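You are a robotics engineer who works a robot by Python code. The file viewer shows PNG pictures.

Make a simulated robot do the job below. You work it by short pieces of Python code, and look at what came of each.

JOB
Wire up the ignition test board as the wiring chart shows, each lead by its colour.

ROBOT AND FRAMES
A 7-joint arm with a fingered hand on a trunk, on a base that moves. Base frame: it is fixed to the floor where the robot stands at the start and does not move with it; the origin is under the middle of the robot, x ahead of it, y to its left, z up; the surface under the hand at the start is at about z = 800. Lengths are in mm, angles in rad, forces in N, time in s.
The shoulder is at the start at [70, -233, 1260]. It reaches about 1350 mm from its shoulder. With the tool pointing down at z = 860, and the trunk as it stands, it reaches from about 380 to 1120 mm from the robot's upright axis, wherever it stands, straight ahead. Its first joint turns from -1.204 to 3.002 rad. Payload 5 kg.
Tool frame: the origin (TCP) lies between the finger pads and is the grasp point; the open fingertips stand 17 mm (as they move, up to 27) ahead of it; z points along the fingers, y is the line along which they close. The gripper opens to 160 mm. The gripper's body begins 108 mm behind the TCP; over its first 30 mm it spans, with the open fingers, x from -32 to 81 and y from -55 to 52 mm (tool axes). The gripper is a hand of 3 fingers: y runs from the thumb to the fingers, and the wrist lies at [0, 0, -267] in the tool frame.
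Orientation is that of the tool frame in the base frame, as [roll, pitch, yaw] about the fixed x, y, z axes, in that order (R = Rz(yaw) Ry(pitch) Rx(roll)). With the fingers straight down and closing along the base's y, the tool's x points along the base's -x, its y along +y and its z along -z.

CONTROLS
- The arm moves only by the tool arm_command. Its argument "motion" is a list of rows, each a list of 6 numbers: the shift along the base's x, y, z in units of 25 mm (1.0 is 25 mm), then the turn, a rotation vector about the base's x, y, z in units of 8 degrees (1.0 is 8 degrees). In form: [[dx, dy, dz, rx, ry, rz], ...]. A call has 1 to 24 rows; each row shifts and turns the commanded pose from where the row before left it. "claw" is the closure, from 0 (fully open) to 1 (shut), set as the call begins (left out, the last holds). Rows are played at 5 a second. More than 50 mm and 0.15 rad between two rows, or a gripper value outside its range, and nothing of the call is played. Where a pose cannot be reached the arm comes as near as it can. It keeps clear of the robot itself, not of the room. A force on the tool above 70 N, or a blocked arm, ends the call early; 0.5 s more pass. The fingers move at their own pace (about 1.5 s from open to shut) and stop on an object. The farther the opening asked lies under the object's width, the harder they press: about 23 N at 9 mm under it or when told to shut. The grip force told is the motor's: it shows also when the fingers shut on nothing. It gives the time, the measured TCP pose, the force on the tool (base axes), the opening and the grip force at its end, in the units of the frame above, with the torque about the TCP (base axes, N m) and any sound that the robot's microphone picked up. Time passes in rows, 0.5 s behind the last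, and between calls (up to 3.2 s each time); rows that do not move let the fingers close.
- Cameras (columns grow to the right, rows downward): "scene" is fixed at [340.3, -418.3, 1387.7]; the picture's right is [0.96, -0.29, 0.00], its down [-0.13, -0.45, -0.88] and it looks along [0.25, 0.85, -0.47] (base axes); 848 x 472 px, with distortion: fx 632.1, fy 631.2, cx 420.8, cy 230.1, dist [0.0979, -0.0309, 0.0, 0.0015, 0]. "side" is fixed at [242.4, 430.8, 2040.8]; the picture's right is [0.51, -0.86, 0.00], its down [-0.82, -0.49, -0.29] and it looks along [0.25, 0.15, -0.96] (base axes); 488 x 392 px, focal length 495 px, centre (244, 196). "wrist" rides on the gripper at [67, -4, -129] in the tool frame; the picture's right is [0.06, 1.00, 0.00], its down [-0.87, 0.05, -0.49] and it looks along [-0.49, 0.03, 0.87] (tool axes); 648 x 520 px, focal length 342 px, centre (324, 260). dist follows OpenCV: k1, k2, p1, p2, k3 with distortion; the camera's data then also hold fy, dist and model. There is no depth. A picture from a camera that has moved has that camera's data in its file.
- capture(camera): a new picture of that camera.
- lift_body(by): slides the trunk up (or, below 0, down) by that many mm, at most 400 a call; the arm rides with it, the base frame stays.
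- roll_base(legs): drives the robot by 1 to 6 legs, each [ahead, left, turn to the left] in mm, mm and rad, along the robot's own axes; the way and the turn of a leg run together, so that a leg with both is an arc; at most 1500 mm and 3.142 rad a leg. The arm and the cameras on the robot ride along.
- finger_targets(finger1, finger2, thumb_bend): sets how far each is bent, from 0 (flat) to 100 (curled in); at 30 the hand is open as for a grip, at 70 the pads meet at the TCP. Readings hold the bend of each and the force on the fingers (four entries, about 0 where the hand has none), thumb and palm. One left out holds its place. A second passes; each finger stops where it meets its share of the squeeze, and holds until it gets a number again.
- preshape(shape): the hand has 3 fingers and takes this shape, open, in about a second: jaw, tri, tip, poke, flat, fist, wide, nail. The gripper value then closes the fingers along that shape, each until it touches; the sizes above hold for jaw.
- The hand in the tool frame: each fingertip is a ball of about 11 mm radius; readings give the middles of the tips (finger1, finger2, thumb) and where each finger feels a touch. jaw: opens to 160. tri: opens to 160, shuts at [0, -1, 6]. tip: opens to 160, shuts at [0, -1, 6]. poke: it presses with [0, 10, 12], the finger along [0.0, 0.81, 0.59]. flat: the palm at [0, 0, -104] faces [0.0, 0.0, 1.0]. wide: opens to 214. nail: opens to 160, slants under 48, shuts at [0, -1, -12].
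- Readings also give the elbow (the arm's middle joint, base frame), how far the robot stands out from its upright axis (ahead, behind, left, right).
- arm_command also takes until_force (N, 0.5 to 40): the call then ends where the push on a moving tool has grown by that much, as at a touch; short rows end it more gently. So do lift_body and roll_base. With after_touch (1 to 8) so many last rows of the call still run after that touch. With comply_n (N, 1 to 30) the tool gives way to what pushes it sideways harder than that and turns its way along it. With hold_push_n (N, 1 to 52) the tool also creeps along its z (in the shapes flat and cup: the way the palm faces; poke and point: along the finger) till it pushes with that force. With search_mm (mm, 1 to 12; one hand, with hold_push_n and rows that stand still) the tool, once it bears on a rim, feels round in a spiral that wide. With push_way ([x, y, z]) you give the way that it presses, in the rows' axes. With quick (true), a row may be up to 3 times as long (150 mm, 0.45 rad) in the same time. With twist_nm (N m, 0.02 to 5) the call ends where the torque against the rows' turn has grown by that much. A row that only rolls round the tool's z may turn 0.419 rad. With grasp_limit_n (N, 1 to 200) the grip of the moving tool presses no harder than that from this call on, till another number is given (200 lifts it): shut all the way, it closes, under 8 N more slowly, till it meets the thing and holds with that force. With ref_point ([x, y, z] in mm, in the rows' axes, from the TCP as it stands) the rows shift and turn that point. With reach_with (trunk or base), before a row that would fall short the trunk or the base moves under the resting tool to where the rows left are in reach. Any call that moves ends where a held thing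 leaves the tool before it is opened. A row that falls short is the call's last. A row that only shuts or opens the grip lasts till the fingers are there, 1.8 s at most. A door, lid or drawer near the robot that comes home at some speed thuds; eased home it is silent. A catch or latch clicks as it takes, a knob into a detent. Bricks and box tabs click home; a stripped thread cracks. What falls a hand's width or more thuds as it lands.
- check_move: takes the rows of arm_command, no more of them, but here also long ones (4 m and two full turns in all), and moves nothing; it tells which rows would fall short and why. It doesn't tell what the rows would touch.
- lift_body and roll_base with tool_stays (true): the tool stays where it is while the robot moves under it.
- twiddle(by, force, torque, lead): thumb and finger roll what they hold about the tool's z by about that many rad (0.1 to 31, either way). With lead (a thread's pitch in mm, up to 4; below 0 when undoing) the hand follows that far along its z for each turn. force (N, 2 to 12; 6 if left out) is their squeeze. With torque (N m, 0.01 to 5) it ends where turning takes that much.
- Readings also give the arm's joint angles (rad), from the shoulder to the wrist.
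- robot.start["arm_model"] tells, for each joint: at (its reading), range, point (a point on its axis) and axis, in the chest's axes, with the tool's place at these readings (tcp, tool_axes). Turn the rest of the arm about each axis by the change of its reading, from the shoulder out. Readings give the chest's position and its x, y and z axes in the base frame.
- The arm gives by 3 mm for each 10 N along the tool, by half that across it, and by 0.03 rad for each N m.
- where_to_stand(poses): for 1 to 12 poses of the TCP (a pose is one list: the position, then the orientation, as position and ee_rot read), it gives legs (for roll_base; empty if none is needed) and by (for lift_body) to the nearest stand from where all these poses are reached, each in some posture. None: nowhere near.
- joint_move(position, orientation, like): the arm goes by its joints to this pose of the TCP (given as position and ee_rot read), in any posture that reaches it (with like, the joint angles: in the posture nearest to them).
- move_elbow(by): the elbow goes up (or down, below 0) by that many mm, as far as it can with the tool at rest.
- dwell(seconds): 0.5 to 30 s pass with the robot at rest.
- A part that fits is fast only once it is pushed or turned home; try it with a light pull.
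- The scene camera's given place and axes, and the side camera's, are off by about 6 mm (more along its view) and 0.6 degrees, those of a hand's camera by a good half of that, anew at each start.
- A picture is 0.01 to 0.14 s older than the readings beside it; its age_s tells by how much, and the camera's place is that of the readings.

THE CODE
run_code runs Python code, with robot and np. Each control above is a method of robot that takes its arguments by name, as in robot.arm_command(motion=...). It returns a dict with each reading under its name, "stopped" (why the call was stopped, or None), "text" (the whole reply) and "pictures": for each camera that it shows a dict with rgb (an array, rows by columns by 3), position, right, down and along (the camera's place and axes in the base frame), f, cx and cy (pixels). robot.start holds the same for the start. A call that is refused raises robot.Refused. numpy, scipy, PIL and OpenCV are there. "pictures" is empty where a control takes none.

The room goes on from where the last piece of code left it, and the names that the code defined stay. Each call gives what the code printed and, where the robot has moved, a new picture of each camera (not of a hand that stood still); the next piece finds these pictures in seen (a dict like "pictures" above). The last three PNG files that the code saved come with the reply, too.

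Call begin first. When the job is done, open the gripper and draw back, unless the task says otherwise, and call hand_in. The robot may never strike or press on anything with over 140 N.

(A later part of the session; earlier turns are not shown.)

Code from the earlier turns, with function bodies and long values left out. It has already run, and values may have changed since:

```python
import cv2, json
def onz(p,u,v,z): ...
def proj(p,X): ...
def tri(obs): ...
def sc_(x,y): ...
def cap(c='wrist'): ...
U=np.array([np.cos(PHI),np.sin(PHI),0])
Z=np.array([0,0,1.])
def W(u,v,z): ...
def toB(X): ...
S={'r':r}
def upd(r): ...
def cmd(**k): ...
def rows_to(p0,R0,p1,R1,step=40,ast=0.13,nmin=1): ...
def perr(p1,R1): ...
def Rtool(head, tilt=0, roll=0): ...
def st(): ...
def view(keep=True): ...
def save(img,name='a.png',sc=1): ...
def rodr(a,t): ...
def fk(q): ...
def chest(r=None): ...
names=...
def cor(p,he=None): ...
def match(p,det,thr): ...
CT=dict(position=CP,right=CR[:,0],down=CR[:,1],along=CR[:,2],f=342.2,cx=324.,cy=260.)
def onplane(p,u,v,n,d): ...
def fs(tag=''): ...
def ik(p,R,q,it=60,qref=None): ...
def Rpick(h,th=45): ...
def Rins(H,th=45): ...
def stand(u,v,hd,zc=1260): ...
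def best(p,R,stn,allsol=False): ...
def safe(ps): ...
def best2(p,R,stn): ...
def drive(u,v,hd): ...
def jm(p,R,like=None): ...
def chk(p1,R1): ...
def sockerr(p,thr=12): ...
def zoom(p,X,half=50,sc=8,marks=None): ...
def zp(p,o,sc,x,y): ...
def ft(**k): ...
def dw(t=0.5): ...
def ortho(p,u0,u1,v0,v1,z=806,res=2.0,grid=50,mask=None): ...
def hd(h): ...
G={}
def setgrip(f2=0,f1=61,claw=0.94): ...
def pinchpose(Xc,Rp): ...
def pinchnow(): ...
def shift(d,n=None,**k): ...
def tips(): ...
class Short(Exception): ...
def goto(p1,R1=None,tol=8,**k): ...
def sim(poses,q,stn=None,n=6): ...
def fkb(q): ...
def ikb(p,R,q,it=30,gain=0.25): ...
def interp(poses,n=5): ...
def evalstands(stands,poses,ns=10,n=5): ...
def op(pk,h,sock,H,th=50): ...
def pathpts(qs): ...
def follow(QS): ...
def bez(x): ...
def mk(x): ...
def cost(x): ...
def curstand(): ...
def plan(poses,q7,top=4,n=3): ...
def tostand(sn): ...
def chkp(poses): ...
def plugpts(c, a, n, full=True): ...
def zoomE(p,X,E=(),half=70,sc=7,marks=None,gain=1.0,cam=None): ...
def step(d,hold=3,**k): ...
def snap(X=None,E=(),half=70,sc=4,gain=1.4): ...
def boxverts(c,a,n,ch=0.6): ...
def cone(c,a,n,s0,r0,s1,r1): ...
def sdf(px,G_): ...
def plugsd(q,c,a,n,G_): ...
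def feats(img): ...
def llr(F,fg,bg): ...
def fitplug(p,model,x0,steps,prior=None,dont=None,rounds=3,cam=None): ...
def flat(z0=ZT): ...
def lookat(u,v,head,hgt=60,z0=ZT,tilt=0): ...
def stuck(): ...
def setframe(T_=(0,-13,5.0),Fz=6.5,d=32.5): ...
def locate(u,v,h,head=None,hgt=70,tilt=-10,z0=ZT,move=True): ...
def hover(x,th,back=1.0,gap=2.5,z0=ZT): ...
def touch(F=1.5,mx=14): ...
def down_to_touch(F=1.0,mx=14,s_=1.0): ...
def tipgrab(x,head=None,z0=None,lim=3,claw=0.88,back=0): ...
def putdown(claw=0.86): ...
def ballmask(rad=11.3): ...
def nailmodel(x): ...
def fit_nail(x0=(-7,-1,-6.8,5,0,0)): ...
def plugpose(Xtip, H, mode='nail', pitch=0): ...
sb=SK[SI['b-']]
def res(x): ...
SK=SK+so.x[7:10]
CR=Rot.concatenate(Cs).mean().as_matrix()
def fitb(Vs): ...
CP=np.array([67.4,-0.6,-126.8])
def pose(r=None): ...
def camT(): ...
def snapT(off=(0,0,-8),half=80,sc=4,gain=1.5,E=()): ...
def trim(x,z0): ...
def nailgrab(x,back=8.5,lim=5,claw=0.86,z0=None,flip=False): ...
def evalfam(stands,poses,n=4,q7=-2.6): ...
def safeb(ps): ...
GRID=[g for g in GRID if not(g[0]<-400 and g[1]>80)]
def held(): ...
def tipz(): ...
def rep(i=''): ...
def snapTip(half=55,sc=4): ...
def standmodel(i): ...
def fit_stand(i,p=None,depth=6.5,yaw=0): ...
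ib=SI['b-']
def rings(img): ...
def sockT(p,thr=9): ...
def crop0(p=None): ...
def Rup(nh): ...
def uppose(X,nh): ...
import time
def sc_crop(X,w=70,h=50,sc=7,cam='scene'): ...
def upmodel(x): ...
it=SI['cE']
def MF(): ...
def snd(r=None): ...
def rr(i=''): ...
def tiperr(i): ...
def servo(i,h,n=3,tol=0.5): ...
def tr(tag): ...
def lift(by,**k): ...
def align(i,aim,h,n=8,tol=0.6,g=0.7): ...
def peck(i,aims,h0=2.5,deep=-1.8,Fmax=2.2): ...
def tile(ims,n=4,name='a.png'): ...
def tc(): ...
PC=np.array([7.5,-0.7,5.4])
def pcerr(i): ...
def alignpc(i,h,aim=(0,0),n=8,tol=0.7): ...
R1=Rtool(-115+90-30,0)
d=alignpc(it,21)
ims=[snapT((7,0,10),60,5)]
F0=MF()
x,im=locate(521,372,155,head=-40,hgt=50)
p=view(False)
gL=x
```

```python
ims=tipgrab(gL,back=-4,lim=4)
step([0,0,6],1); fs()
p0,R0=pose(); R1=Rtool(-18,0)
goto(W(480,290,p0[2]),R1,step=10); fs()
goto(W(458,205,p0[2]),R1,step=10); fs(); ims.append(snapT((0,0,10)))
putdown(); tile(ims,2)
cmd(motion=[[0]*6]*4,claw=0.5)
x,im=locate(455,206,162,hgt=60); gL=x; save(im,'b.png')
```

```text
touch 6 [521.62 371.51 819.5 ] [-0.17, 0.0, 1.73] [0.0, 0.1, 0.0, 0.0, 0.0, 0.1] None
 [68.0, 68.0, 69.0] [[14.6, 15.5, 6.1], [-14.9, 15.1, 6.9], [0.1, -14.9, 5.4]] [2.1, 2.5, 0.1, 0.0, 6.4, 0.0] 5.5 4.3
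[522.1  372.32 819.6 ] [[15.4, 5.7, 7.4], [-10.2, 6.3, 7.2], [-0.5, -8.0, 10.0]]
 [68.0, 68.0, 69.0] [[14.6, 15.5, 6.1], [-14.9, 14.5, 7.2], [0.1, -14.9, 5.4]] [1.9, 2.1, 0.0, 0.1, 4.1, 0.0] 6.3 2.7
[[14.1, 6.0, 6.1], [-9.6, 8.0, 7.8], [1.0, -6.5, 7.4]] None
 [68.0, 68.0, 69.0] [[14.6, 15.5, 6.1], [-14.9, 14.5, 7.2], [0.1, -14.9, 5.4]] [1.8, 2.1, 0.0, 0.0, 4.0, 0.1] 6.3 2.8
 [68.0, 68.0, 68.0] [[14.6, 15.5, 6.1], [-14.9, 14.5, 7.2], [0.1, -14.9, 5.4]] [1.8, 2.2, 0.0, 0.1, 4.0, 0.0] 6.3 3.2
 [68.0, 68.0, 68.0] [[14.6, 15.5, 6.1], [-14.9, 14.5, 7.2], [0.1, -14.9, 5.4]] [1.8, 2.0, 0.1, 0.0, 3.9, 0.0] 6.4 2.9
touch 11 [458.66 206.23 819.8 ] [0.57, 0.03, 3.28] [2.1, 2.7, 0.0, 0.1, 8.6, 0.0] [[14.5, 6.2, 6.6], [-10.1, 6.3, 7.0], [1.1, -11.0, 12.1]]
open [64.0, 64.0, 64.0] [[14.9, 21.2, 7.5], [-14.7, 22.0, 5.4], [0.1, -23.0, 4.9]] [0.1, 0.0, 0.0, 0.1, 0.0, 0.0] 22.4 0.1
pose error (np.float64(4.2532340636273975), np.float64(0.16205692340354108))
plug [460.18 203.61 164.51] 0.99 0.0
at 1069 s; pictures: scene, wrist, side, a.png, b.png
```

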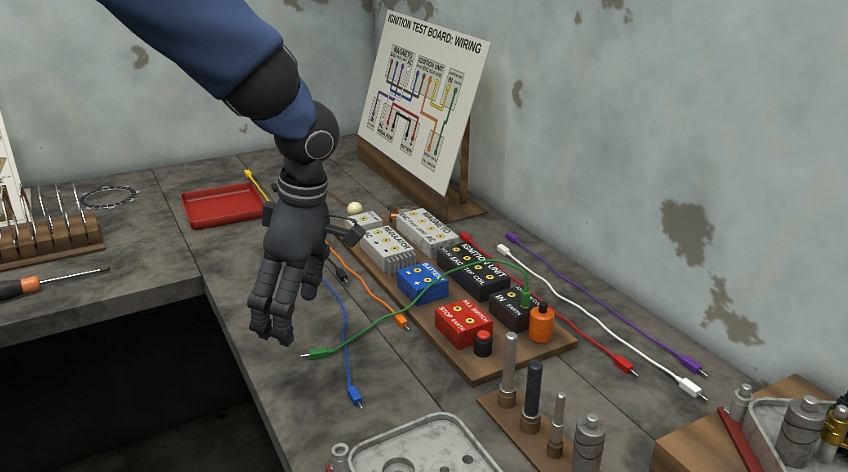

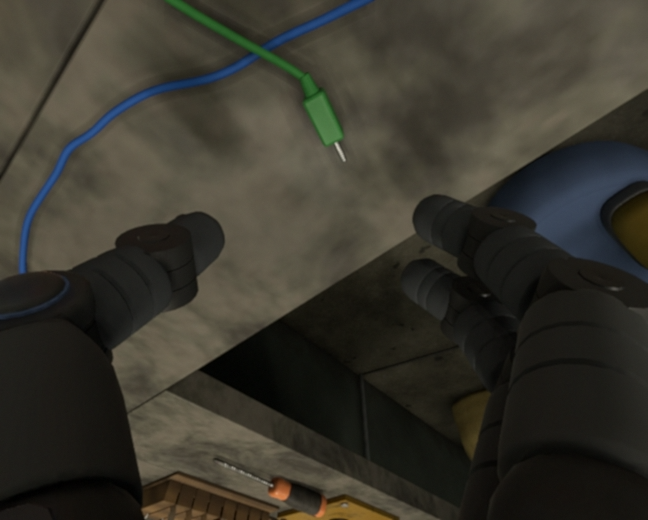

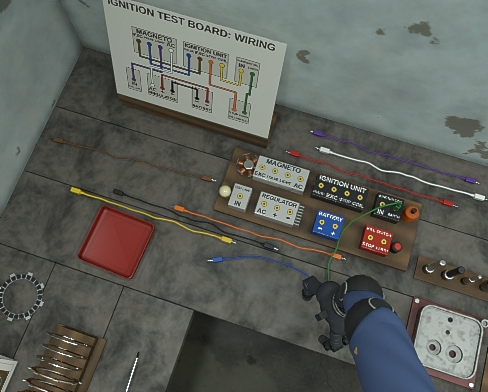

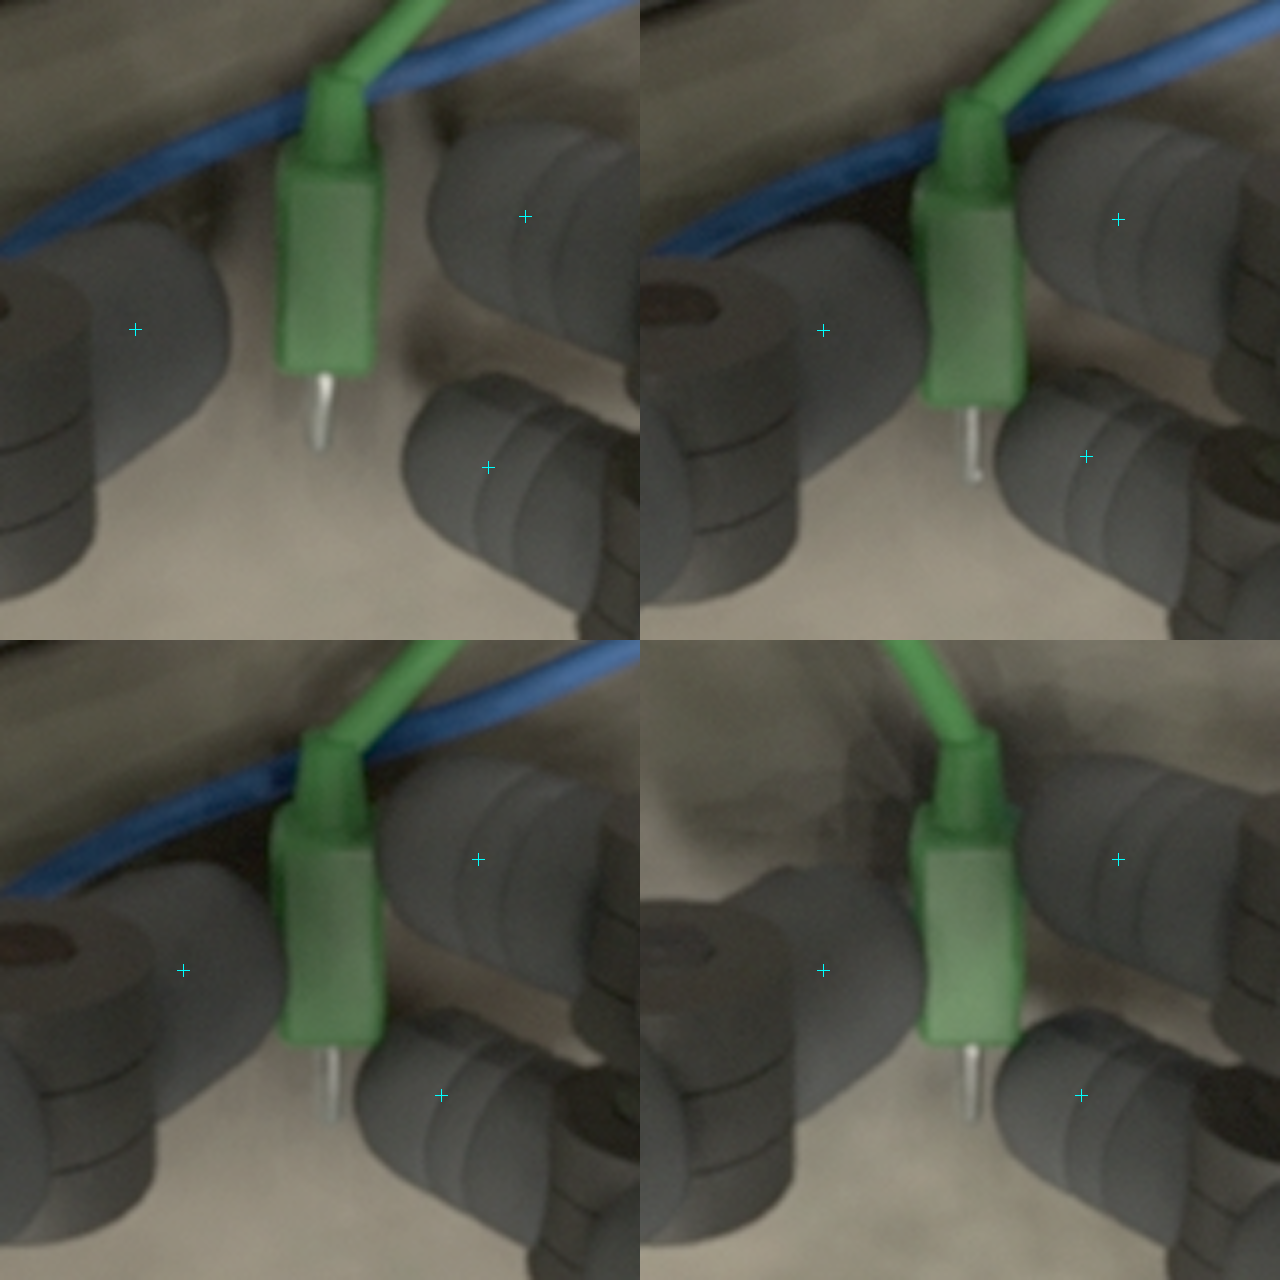

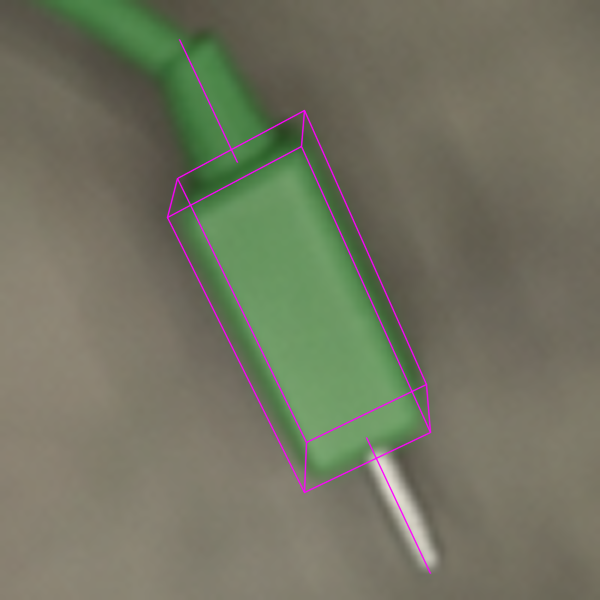

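```python
ims=nailgrab(gL); tile(ims,3); st()
```

```text
trim [458.11 204.12 164.65] [-2.1  0.5  0.1] 1.0 0.0
touch 7 [464.57 200.94 798.6 ] [0.54, 0.54, 3.31] [0.0, 0.9, 0.0, 0.0, 2.2, 0.0] [None, [-18.4, 19.2, -2.1], [-0.1, -22.8, -1.2]]
 [74.0, 73.0, 59.0] [[15.5, 13.0, -11.4], [-15.1, 14.5, -11.6], [-0.5, -16.1, -14.2]] [1.8, 2.9, 0.0, 0.1, 4.7, 0.0] 7.9 5.5
[[14.7, 5.1, -7.6], [-15.3, 8.8, -10.0], [-0.6, -6.9, -11.9]]
 [73.0, 73.0, 59.0] [[15.5, 13.0, -11.4], [-15.1, 14.5, -11.6], [-0.5, -16.1, -14.2]] [1.4, 2.1, 0.0, 0.0, 3.4, 0.0] 7.3 5.1
[[14.7, 4.2, -8.7], [-14.1, 5.3, -12.6], [-0.6, -5.9, -13.3]] None
in hand [-6.42 -0.09 -6.92  5.36 -0.25  3.22] tip [-32.8   -2.56  -7.17] 0.99 0.01
tcpB [464.39 200.39 819.2 ] zB [0.01, -0.0, -1.0] xB [0.96, -0.26, 0.01] F [-0.9, 0.4, -0.3] w 7.3 g 5.1 q [0.07, 2.374, -1.634, 1.805, -0.035, 0.555, -1.192] elb [ 150.25  151.16 1510.2 ] None
at 1089 s; pictures: scene, wrist, side, a.png
```

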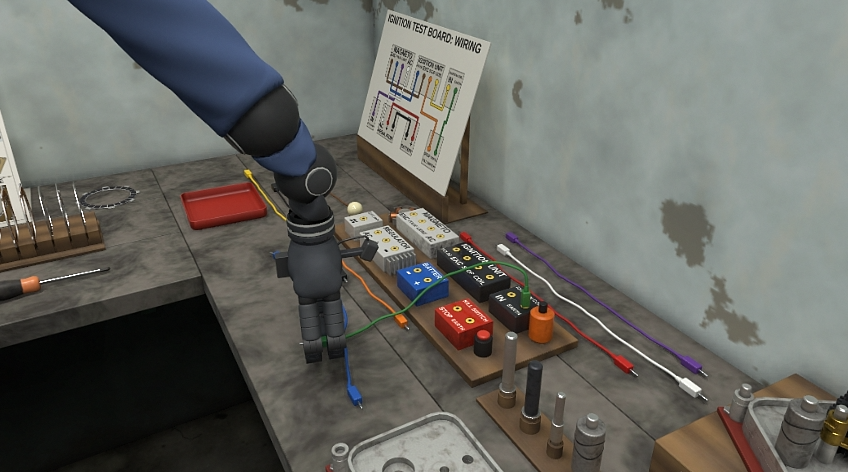

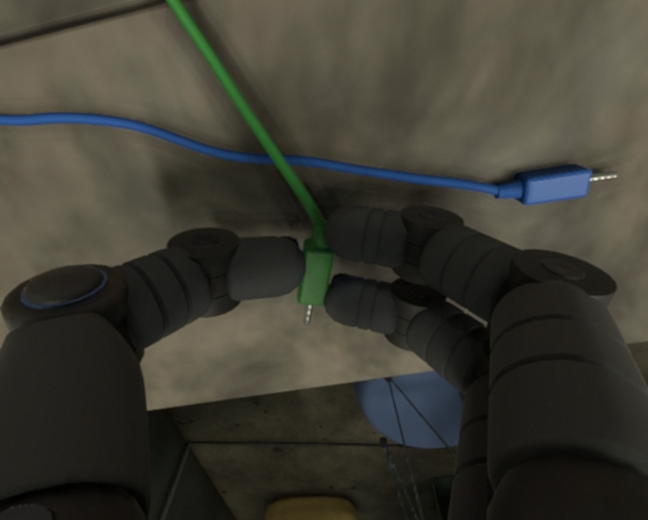

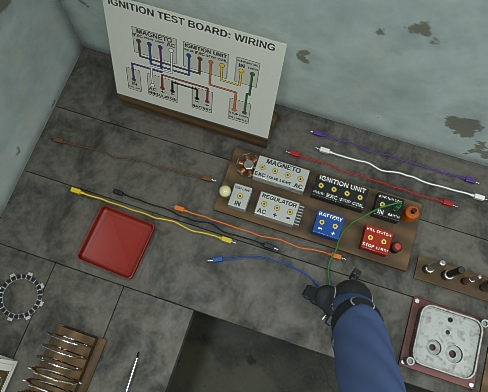

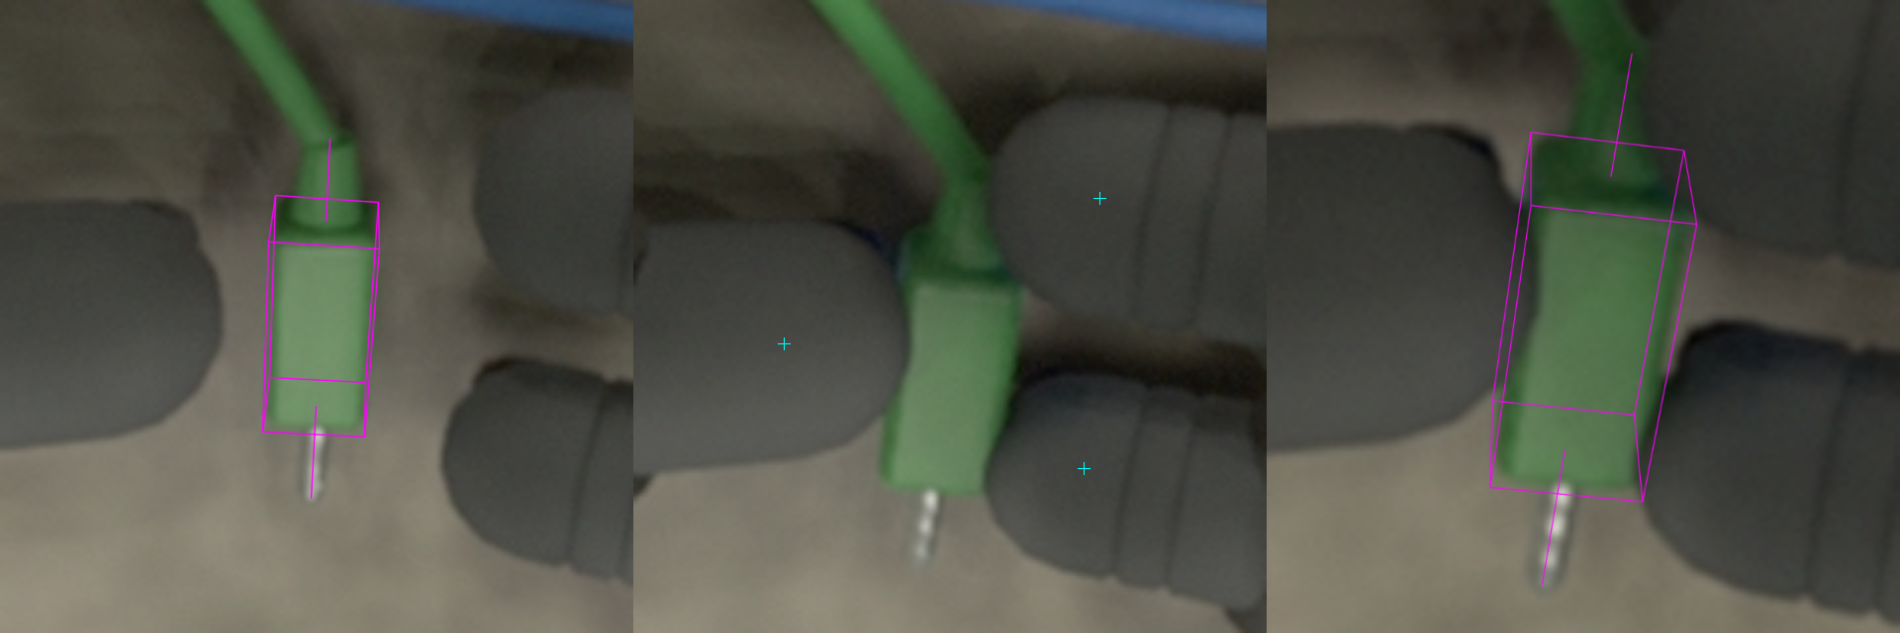

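```python
def levelpath():
    out=[]
    for (u,v,z,t) in [(520,240,900,0),(560,260,910,30),(600,272,905,60),(640,277,890,90)]:
        R=Rtool(0,t) if t<90 else plugpose(sb,0)[1]
        out.append((W(u,v,z)-R@G['tip'],R))
    out.append(plugpose(sb+U*2.5+Z*14,0))
    return out
P=[(pose()[0]+Z*50,pose()[1])]+levelpath()
print(chkp(P))
for p_,R_ in P:
    goto(p_,R_,step=20,ast=0.1); fs(); 
    assert held()
st()
im=fit_nail((-6.4,0,-7,5,0,0)); d,p=tiperr(ib); print(toB(d))
tile([im,snapT((-30,0,-7),60,7),sc_crop(sb+Z*15,50,50,8)],3)
```

```text
True
 [73.0, 73.0, 59.0] [[15.5, 13.0, -11.4], [-15.1, 14.5, -11.6], [-0.5, -16.1, -14.2]] [1.3, 2.0, 0.0, 0.1, 3.6, 0.0] 7.3 5.0
 [73.0, 73.0, 59.0] [[15.5, 13.0, -11.4], [-15.1, 14.5, -11.6], [-0.5, -16.1, -14.2]] [1.4, 2.0, 0.1, 0.0, 3.5, 0.1] 7.3 4.7
 [73.0, 73.0, 59.0] [[15.5, 13.0, -11.4], [-15.1, 14.5, -11.6], [-0.5, -16.1, -14.2]] [1.3, 2.0, 0.0, 0.1, 3.5, 0.1] 7.2 5.2
 [73.0, 73.0, 59.0] [[15.5, 13.0, -11.4], [-15.1, 14.5, -11.6], [-0.3, -15.9, -13.5]] [1.2, 1.9, 0.0, 0.0, 3.1, 0.0] 7.2 4.9
 [74.0, 73.0, 59.0] [[15.2, 12.4, -11.9], [-15.1, 14.5, -11.6], [0.1, -15.0, -12.5]] [0.9, 1.6, 0.0, 0.0, 2.7, 0.0] 6.8 5.4
 [74.0, 73.0, 60.0] [[15.2, 12.4, -11.9], [-15.1, 14.5, -11.6], [0.1, -15.0, -12.5]] [1.0, 1.8, 0.1, 0.1, 2.7, 0.0] 6.8 5.3
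tcpB [670.05 278.47 893.2 ] zB [1.0, -0.0, 0.01] xB [-0.01, 0.09, 1.0] F [-0.7, -0.7, -0.1] w 6.8 g 5.3 q [-0.234, 2.04, -1.208, 1.761, -1.026, -1.176, -0.771] elb [ 233.95  260.44 1348.7 ] None
in hand [-6.84  0.46 -6.73  2.67  0.08 -0.1 ] tip [-33.31  -0.78  -6.69] 0.98 0.0
[ 4.65 -1.1  12.47]
at 1097 s; pictures: scene, wrist, side, a.png
```

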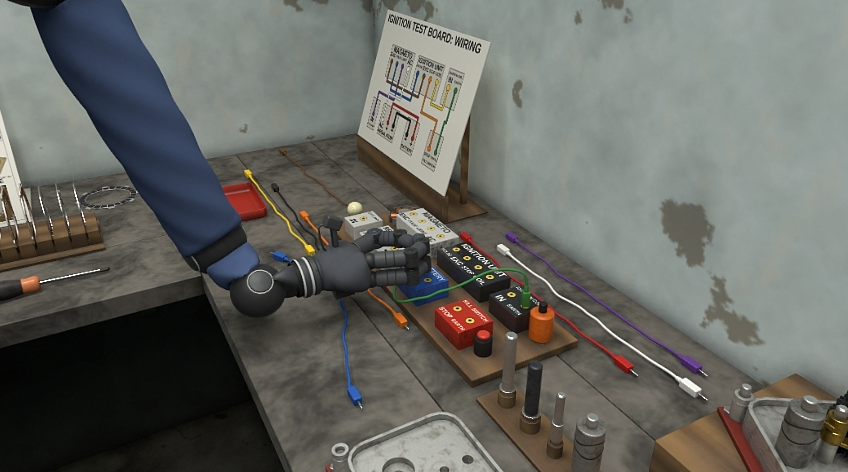

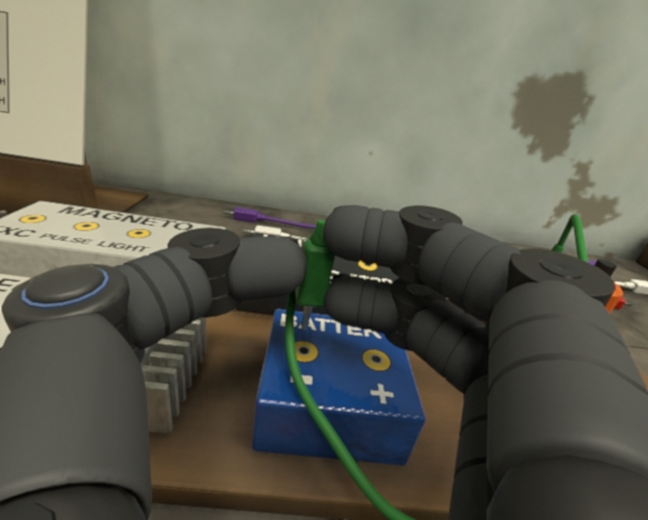

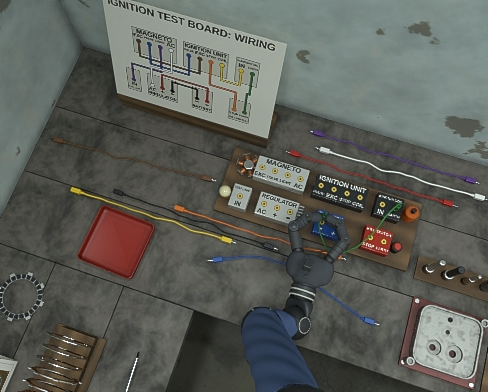

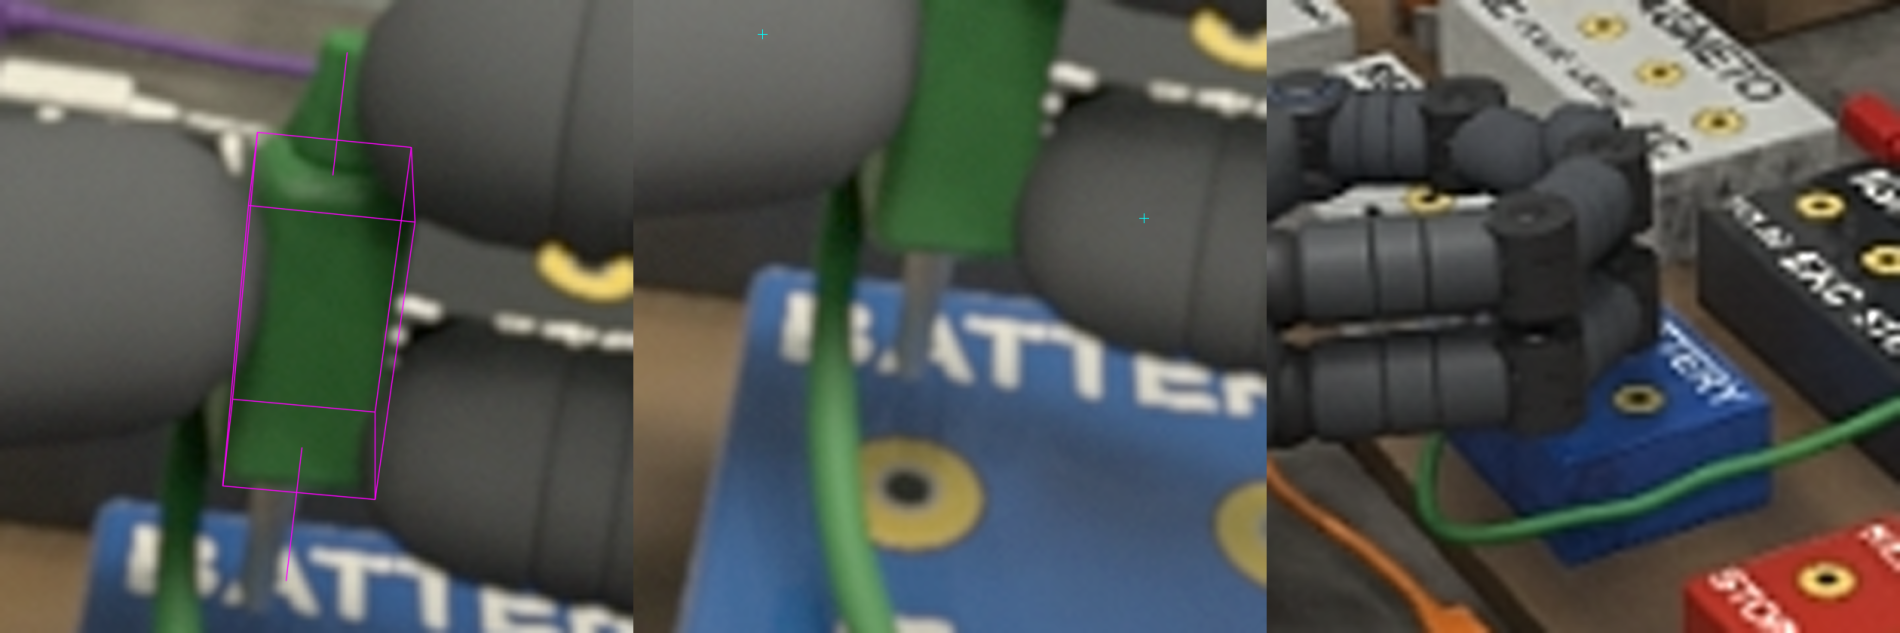

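```python
P=[plugpose(W(*w),0) for w in [(663,280,980),(680,290,1090),(745,290,1080),(760,290,970),(715,280,905),(664,277,875)]]
print(chkp(P)); ims=[]
for p_,R_ in P:
    goto(p_,R_,step=25,ast=0.1); assert held()
    ims.append(sc_crop(W(700,220,950),150,120,2))
im=fit_nail((-6.4,0,-7,3,0,0)); tile(ims,3); save(im,'b.png')
```

```text
True
in hand [-6.95  0.81 -6.71  0.81  0.05 -1.89] tip [-33.45   0.44  -6.68] 0.98 0.08
at 1106 s; pictures: scene, wrist, side, a.png, b.png
```

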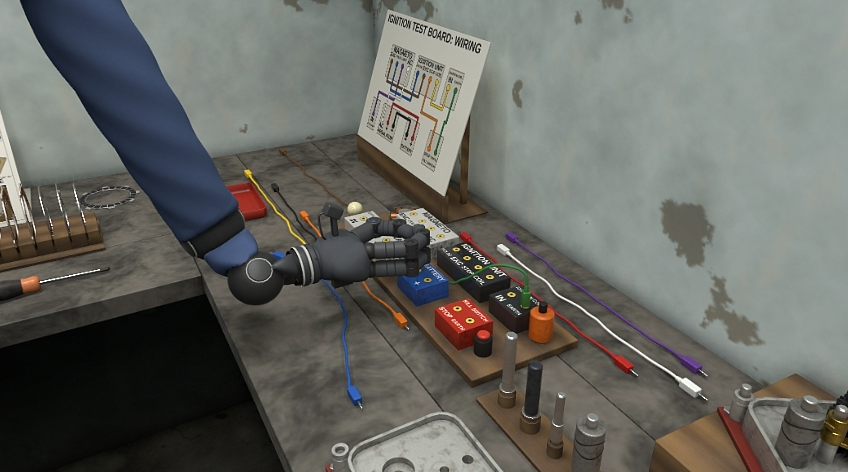

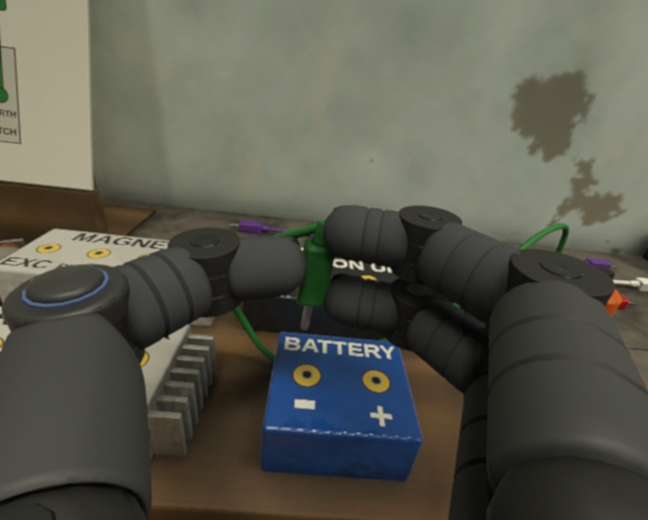

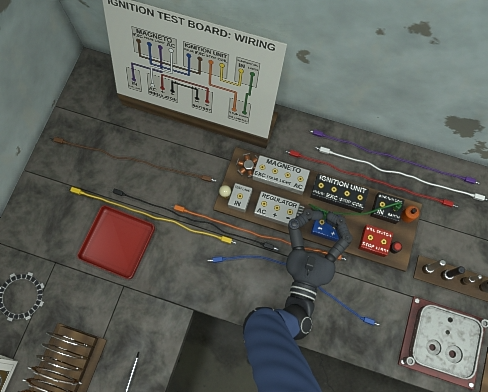

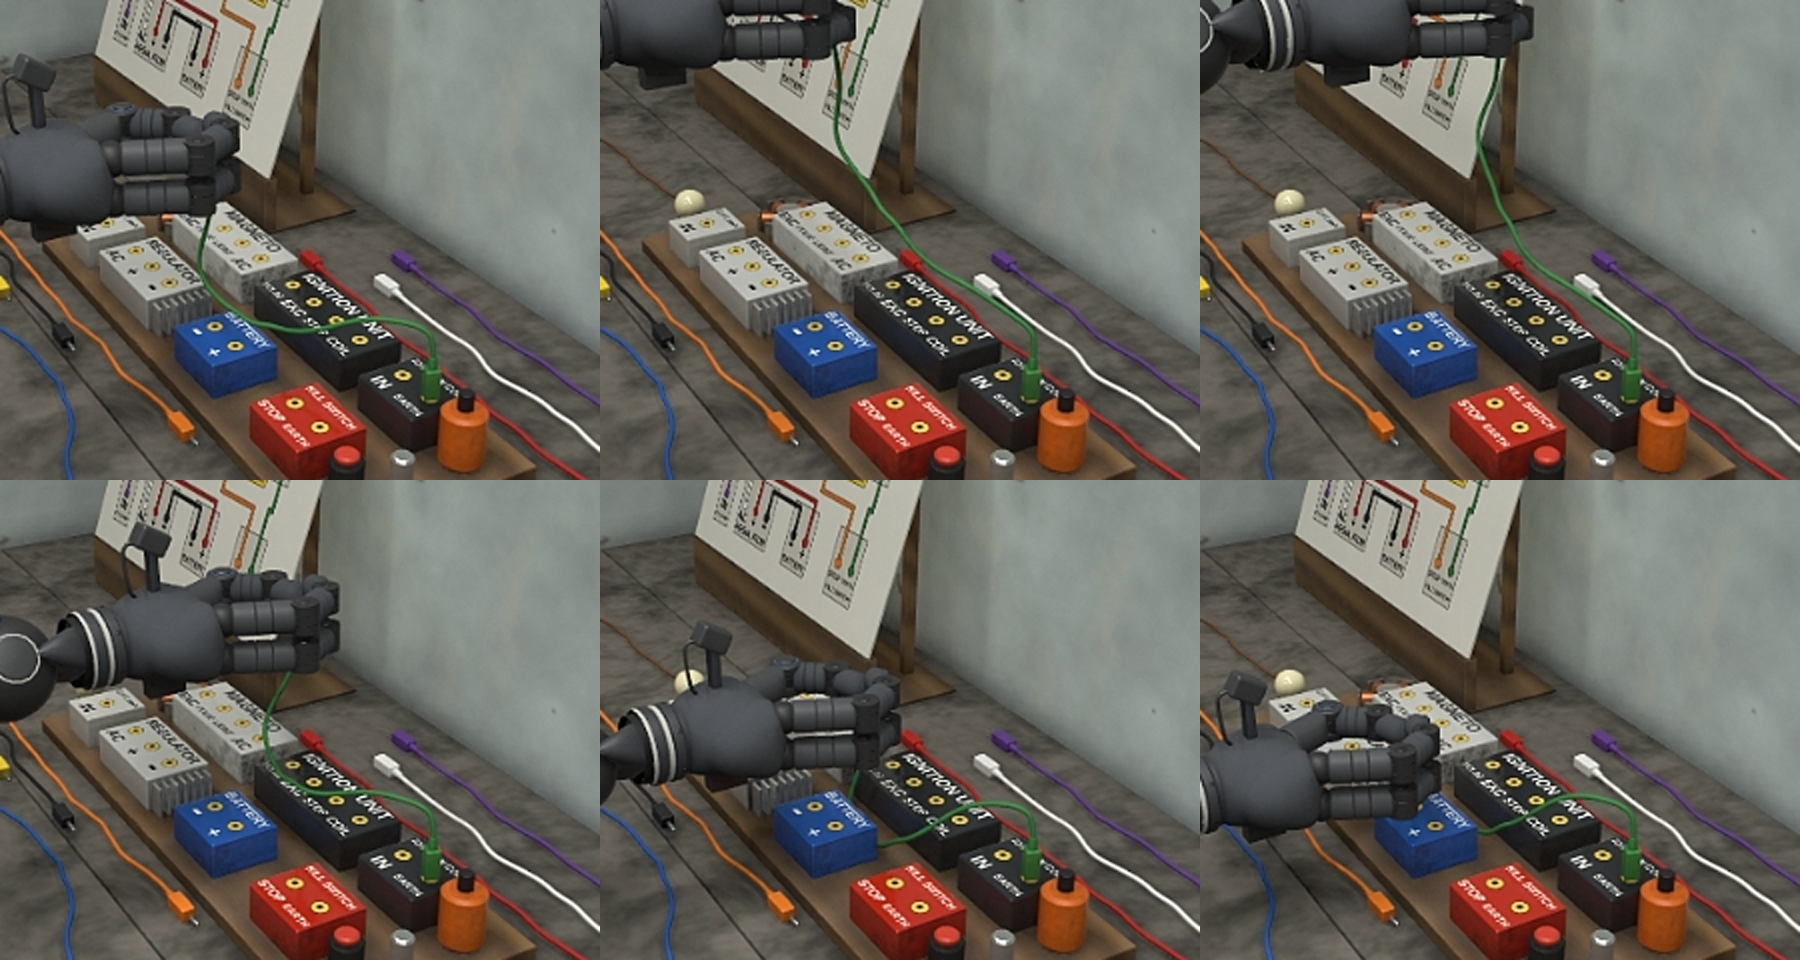

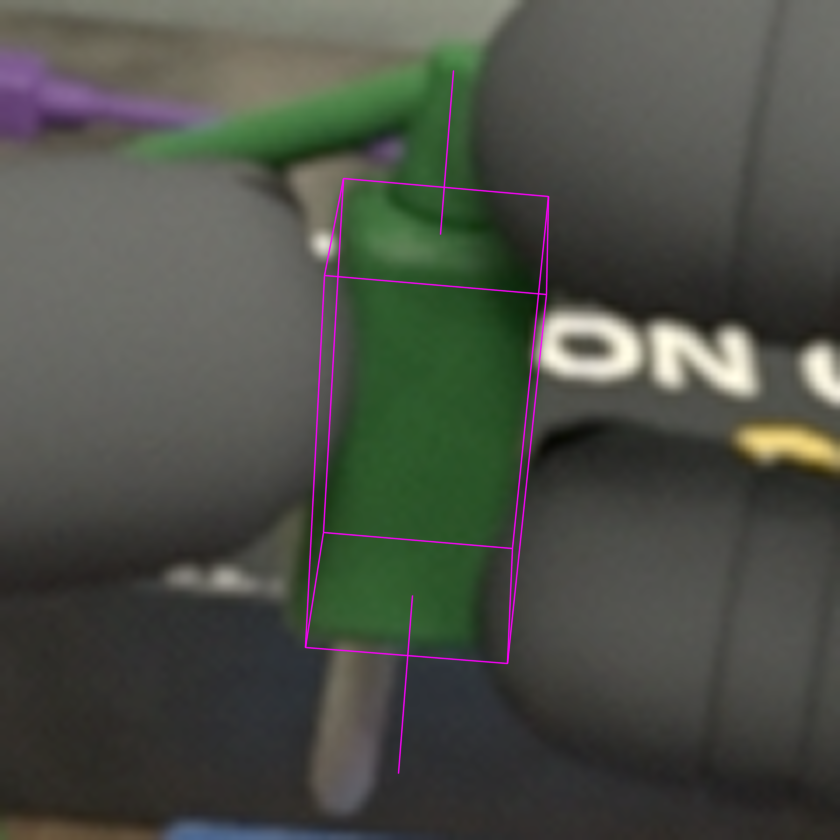

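```python
def nailprior():
    G['a']=np.array([-np.cos(np.radians(5.3)),-np.sin(np.radians(5.3)),0]);G['tip']=np.array([-33.5,-3.5,-10.])
def pinpix(p,bg=None):
    # sphere centre of the pin end against blue
    t0=G['tip'];c0=proj(CT,t0)[0];x0,y0=int(c0[0])-16,int(c0[1])-24
    a=p['rgb'][y0:y0+44,x0:x0+33].astype(float);a=cv2.resize(a,None,fx=4,fy=4,interpolation=cv2.INTER_CUBIC)
    s=(a[...,2]-a[...,0])/(a.sum(2)+20);sb_=np.median(s[100:]);m=(s<sb_*0.62).astype(np.uint8)
    m=cv2.morphologyEx(m,cv2.MORPH_OPEN,np.ones((7,7),np.uint8))
    n,lab,stt,cen=cv2.connectedComponentsWithStats(m)
    best=None
    for j in range(1,n):
        if stt[j,1]<12 and stt[j,4]>500:
            ys,xs=np.nonzero(lab==j);yb=ys.max();xb=xs[ys>yb-30].mean();sc=abs(xb-66)+abs(yb-100)*0.5
            if best is None or sc<best[0]: best=(sc,xb,yb,j)
    if best is None: return None,np.uint8(np.clip(a,0,255))
    _,xb,yb,j=best;ys,xs=np.nonzero(lab==j);xb=xs[(ys>yb-22)].mean()
    pix=np.array([x0+(xb+.5)/4-.5,y0+(yb+1)/4-.5-3.9])
    im=np.uint8(np.clip(255*(np.clip(a,0,255)/255)**0.7,0,255));im=cv2.resize(im,None,fx=3,fy=3,interpolation=cv2.INTER_CUBIC)
    cv2.circle(im,tuple((((pix-[x0,y0])+.5)*12).astype(int).tolist()),47,(255,0,255),1)
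    return pix,im
def tipfrompix(pix,z=-10.):
    d=CR@np.array([(pix[0]-324)/CT['f'],(pix[1]-260)/CT['f'],1]);X=CP+d*(z-CP[2])/d[2];G['ray']=d/np.linalg.norm(d)
    G['tip']=X+G['a']*2;return G['tip']
nailprior()
goto(*plugpose(W(631,260,859),0),step=15); dw(0.5)
pix,im=pinpix(view(False)); print(pix,tipfrompix(pix)); tile([cv2.resize(im,(400,530)),cv2.resize(snapT((-30,0,-7),60,7),(400,530))])
```

```text
[304.07 326.6 ] [-34.38  -3.36 -10.  ]
at 1108 s; pictures: scene, wrist, side, a.png
```

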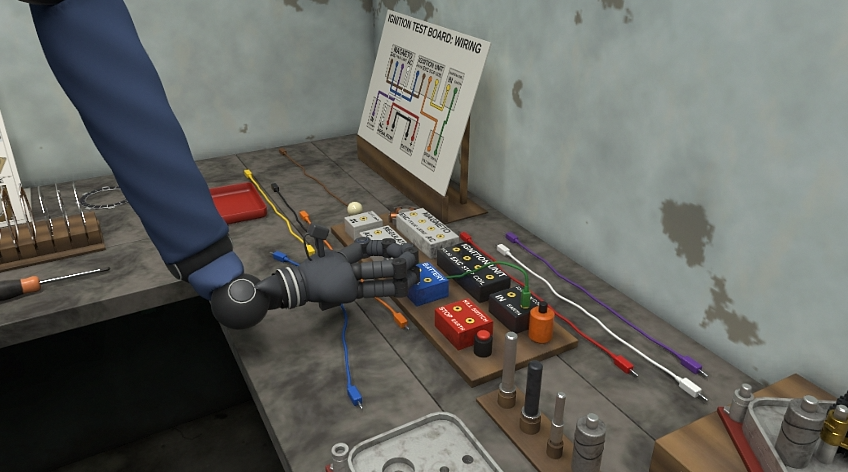

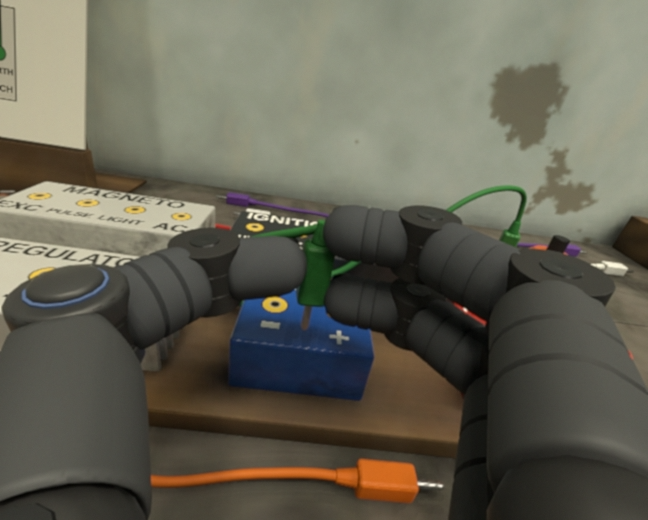

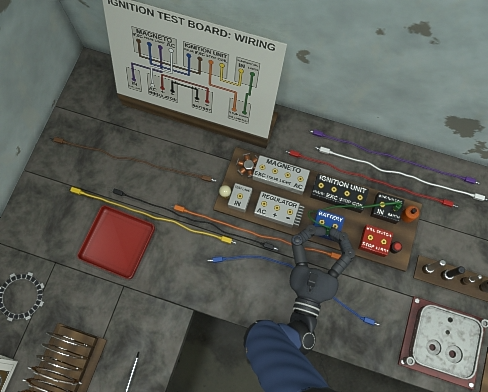

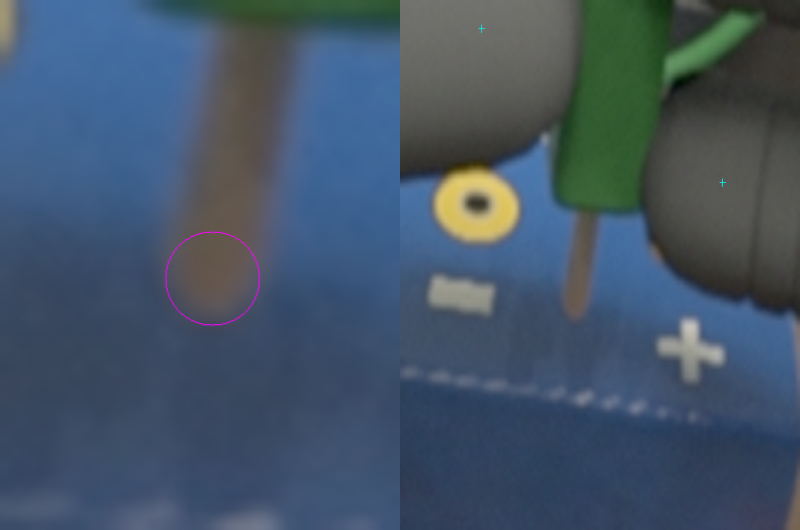

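```python
from scipy.ndimage import map_coordinates
def yellow(img):
    a=img.astype(float);s=a.sum(2)+25
    y=(np.minimum(a[...,0],a[...,1]*1.25)-a[...,2])/s
    gate=np.clip((a[...,0]/(a[...,1]+1)-0.95)/0.1,0,1)*np.clip((1.55-a[...,0]/(a[...,1]+1))/0.15,0,1)
    return np.clip((y-0.06)/0.16,0,1)*gate
TH=np.linspace(0,2*np.pi,48,endpoint=False);CI=np.stack([np.cos(TH),np.sin(TH),0*TH],1)
RO=7.0
def sockE(p,near=None,rng=5,dbg=False,q=None):
    q=q or camT();Y=yellow(p['rgb']);H_,W_=Y.shape
    px=proj(q,SK);dist=np.linalg.norm(SK-q['position'],axis=1)
    ids=[i for i in range(len(SK)) if 10<px[i,0]<W_-10 and 10<px[i,1]<H_-10 and (SK[i]-q['position'])@q['along']>50 and dist[i]<380]
    if not ids: return np.zeros(3),0,[]
    w=np.array([(1/(1+(np.linalg.norm(SK[i]-SK[near])/45)**2) if near is not None else 1)*(180/dist[i]) for i in ids])
    def score(E):
        out=np.zeros((len(E),len(ids)))
        for j,i in enumerate(ids):
            v=[]
            for r_ in (RO-0.8,RO+0.8):
                X=(SK[i]+E[:,None,:]+CI[None]*r_).reshape(-1,3);u=proj(q,X)
                v.append(map_coordinates(Y,[u[:,1],u[:,0]],order=1,cval=0).reshape(len(E),-1))
            out[:,j]=(np.clip(v[0]-v[1],0,1)**2).mean(1)
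        return out
    c=np.zeros(3)
    for r_,s_ in ((rng,0.5),(0.5,0.1)):
        g=np.arange(-r_,r_+1e-6,s_);E=c+np.array([[a,b,0] for a in g for b in g]);sc=score(E);k=(sc@w).argmax();c=E[k]
    return c,float(sc[k]@w),[(names[i],round(float(s),2)) for i,s in zip(ids,sc[k]) if s>0.04]
def tiperr(i):
    p=view(False);e,s_,nn=sockE(p,i);tp,tR=pose()
    if s_<0.05: print('weak rings',s_); e=S.get('e',np.zeros(3))
    S['e']=e
    return tp+tR@G['tip']-(SK[i]+e),p
def pcerr(i):
    p=view(False);e,s_,nn=sockE(p,i);tp,tR=pose()
    if s_<0.05: print('weak rings',s_); e=S.get('e',np.zeros(3))
    S['e']=e
    return tp+tR@PC-(SK[i]+e)
goto(*plugpose(sb+Z*10,0),step=15); dw(0.5)
p=view(False)
for RO in (6.5,6.75,7,7.25,7.5):
    t=time.time();e,s_,nn=sockE(p,ib); print(RO,toB(e),s_,nn,time.time()-t)
RO=7.0
print(toB(sockT(p)[0]),sockT(p)[1]); 
save(snapT((-30,0,-7),60,7),'a.png')
```

```text
6.5 [-1.75 -0.03  0.  ] 1.681395491881976 [('mEXC', 0.11), ('mPULSE', 0.14), ('mLIGHT', 0.17), ('iSTOP', 0.12), ('b-', 0.94), ('b+', 0.9)] 0.12766337394714355
6.75 [-1.63  0.05  0.  ] 1.393285846694785 [('mEXC', 0.11), ('mPULSE', 0.13), ('mLIGHT', 0.16), ('iSTOP', 0.15), ('b-', 0.79), ('b+', 0.71)] 0.09935617446899414
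7 [-1.16 -0.16  0.  ] 0.9448497157253406 [('mEXC', 0.15), ('mPULSE', 0.18), ('mLIGHT', 0.2), ('iSTOP', 0.18), ('b-', 0.54), ('b+', 0.45)] 0.11329507827758789
7.25 [-0.53 -0.09  0.  ] 0.7580279149587269 [('mEXC', 0.13), ('mPULSE', 0.15), ('mLIGHT', 0.15), ('iSTOP', 0.15), ('b-', 0.42), ('b+', 0.38)] 0.10248279571533203
7.5 [-3.08 -0.04  0.  ] 0.6413964526123492 [('mEXC', 0.07), ('mPULSE', 0.1), ('mLIGHT', 0.14), ('iSTOP', 0.36), ('b-', 0.33), ('b+', 0.32)] 0.10410809516906738
[-1.94 -0.08  0.  ] ['mLIGHT', 'b-', 'b+']
at 1110 s; pictures: scene, wrist, side, a.png
```

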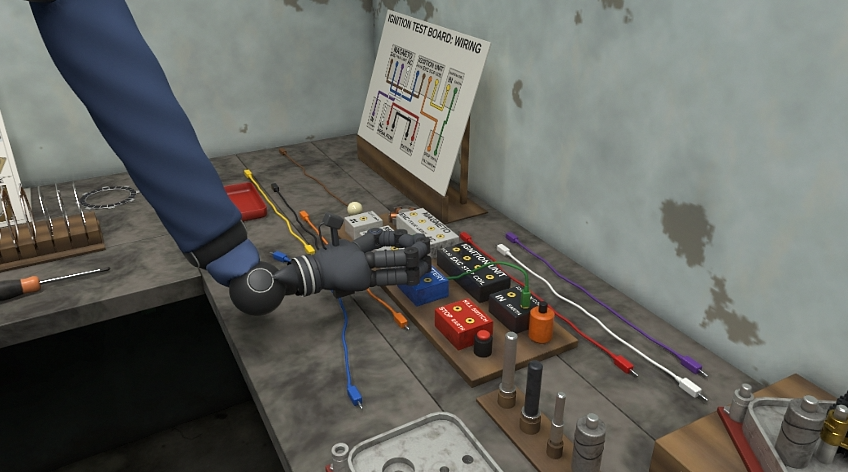

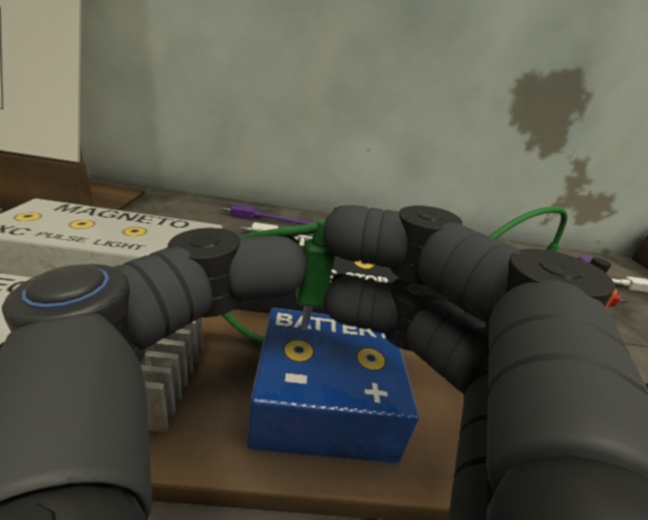

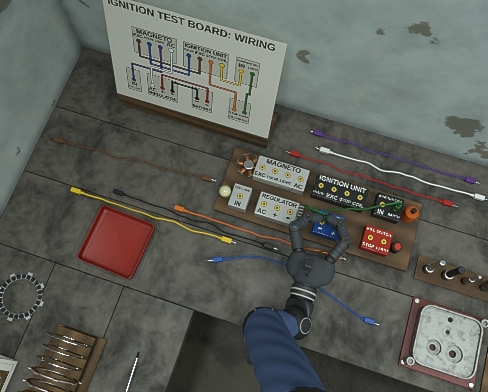

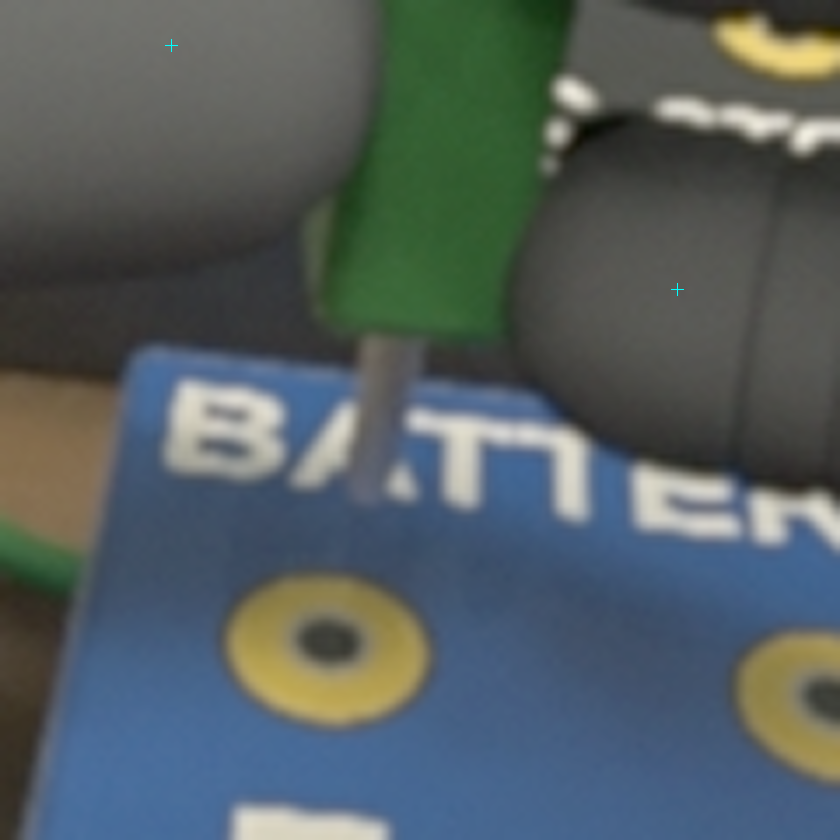

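```python
RO=6.45
def peck(i,aims,h0=3.0,deep=-2.2,Fmax=2.0,snap=None):
    ims=[]
    for aim in aims:
        d=align(i,aim,h0); dw(0.5); F0=MF(); log=['aim %s at %s:'%(aim,toB(d).round(1))]
        for k in range(9):
            m=np.r_[-0.4*(d-W(aim[0],aim[1],0))[:2] if d[2]>1.3 else np.zeros(2),-1.0]
            step(m,3); d,p=tiperr(i); F=MF()-F0
            log.append('%s F%.1f'%(toB(d).round(1),F[2]))
            if S['r']['stopped']: log.append(S['r']['stopped'])
            if F[2]>Fmax or d[2]<deep: break
        print(' '.join(log))
        if snap: ims.append(snap())
        if d[2]<deep and F[2]<Fmax+1.5: return True,ims,F0,toB(d)[:2]
        step([0,0,h0-d[2]],2)
    return False,ims,F0,None
sN=lambda:snapT((-30,0,-7),45,5)
ok,ims,F0,at=peck(ib,[(1,0),(-1,0),(3,0)],snap=sN); print(ok,at); fs()
tile(ims)
```

```text
aim (1, 0) at [ 0.6 -0.2  3.3]: [ 0.8 -0.1  3.3] F-0.1 [ 2.8 -0.5 -0.1] F-0.1 [ 1.6 -0.3 -0.5] F-0.6 [ 1.7 -0.3 -0.7] F-0.2 [ 3.  -0.  -2.9] F-0.6
True [ 2.99 -0.05]
 [74.0, 73.0, 60.0] [[15.2, 12.4, -11.9], [-15.1, 14.5, -11.6], [0.1, -15.0, -12.5]] [0.9, 1.7, 0.0, 0.0, 2.5, 0.0] 6.8 5.2
at 1116 s; pictures: scene, wrist, side, a.png
```

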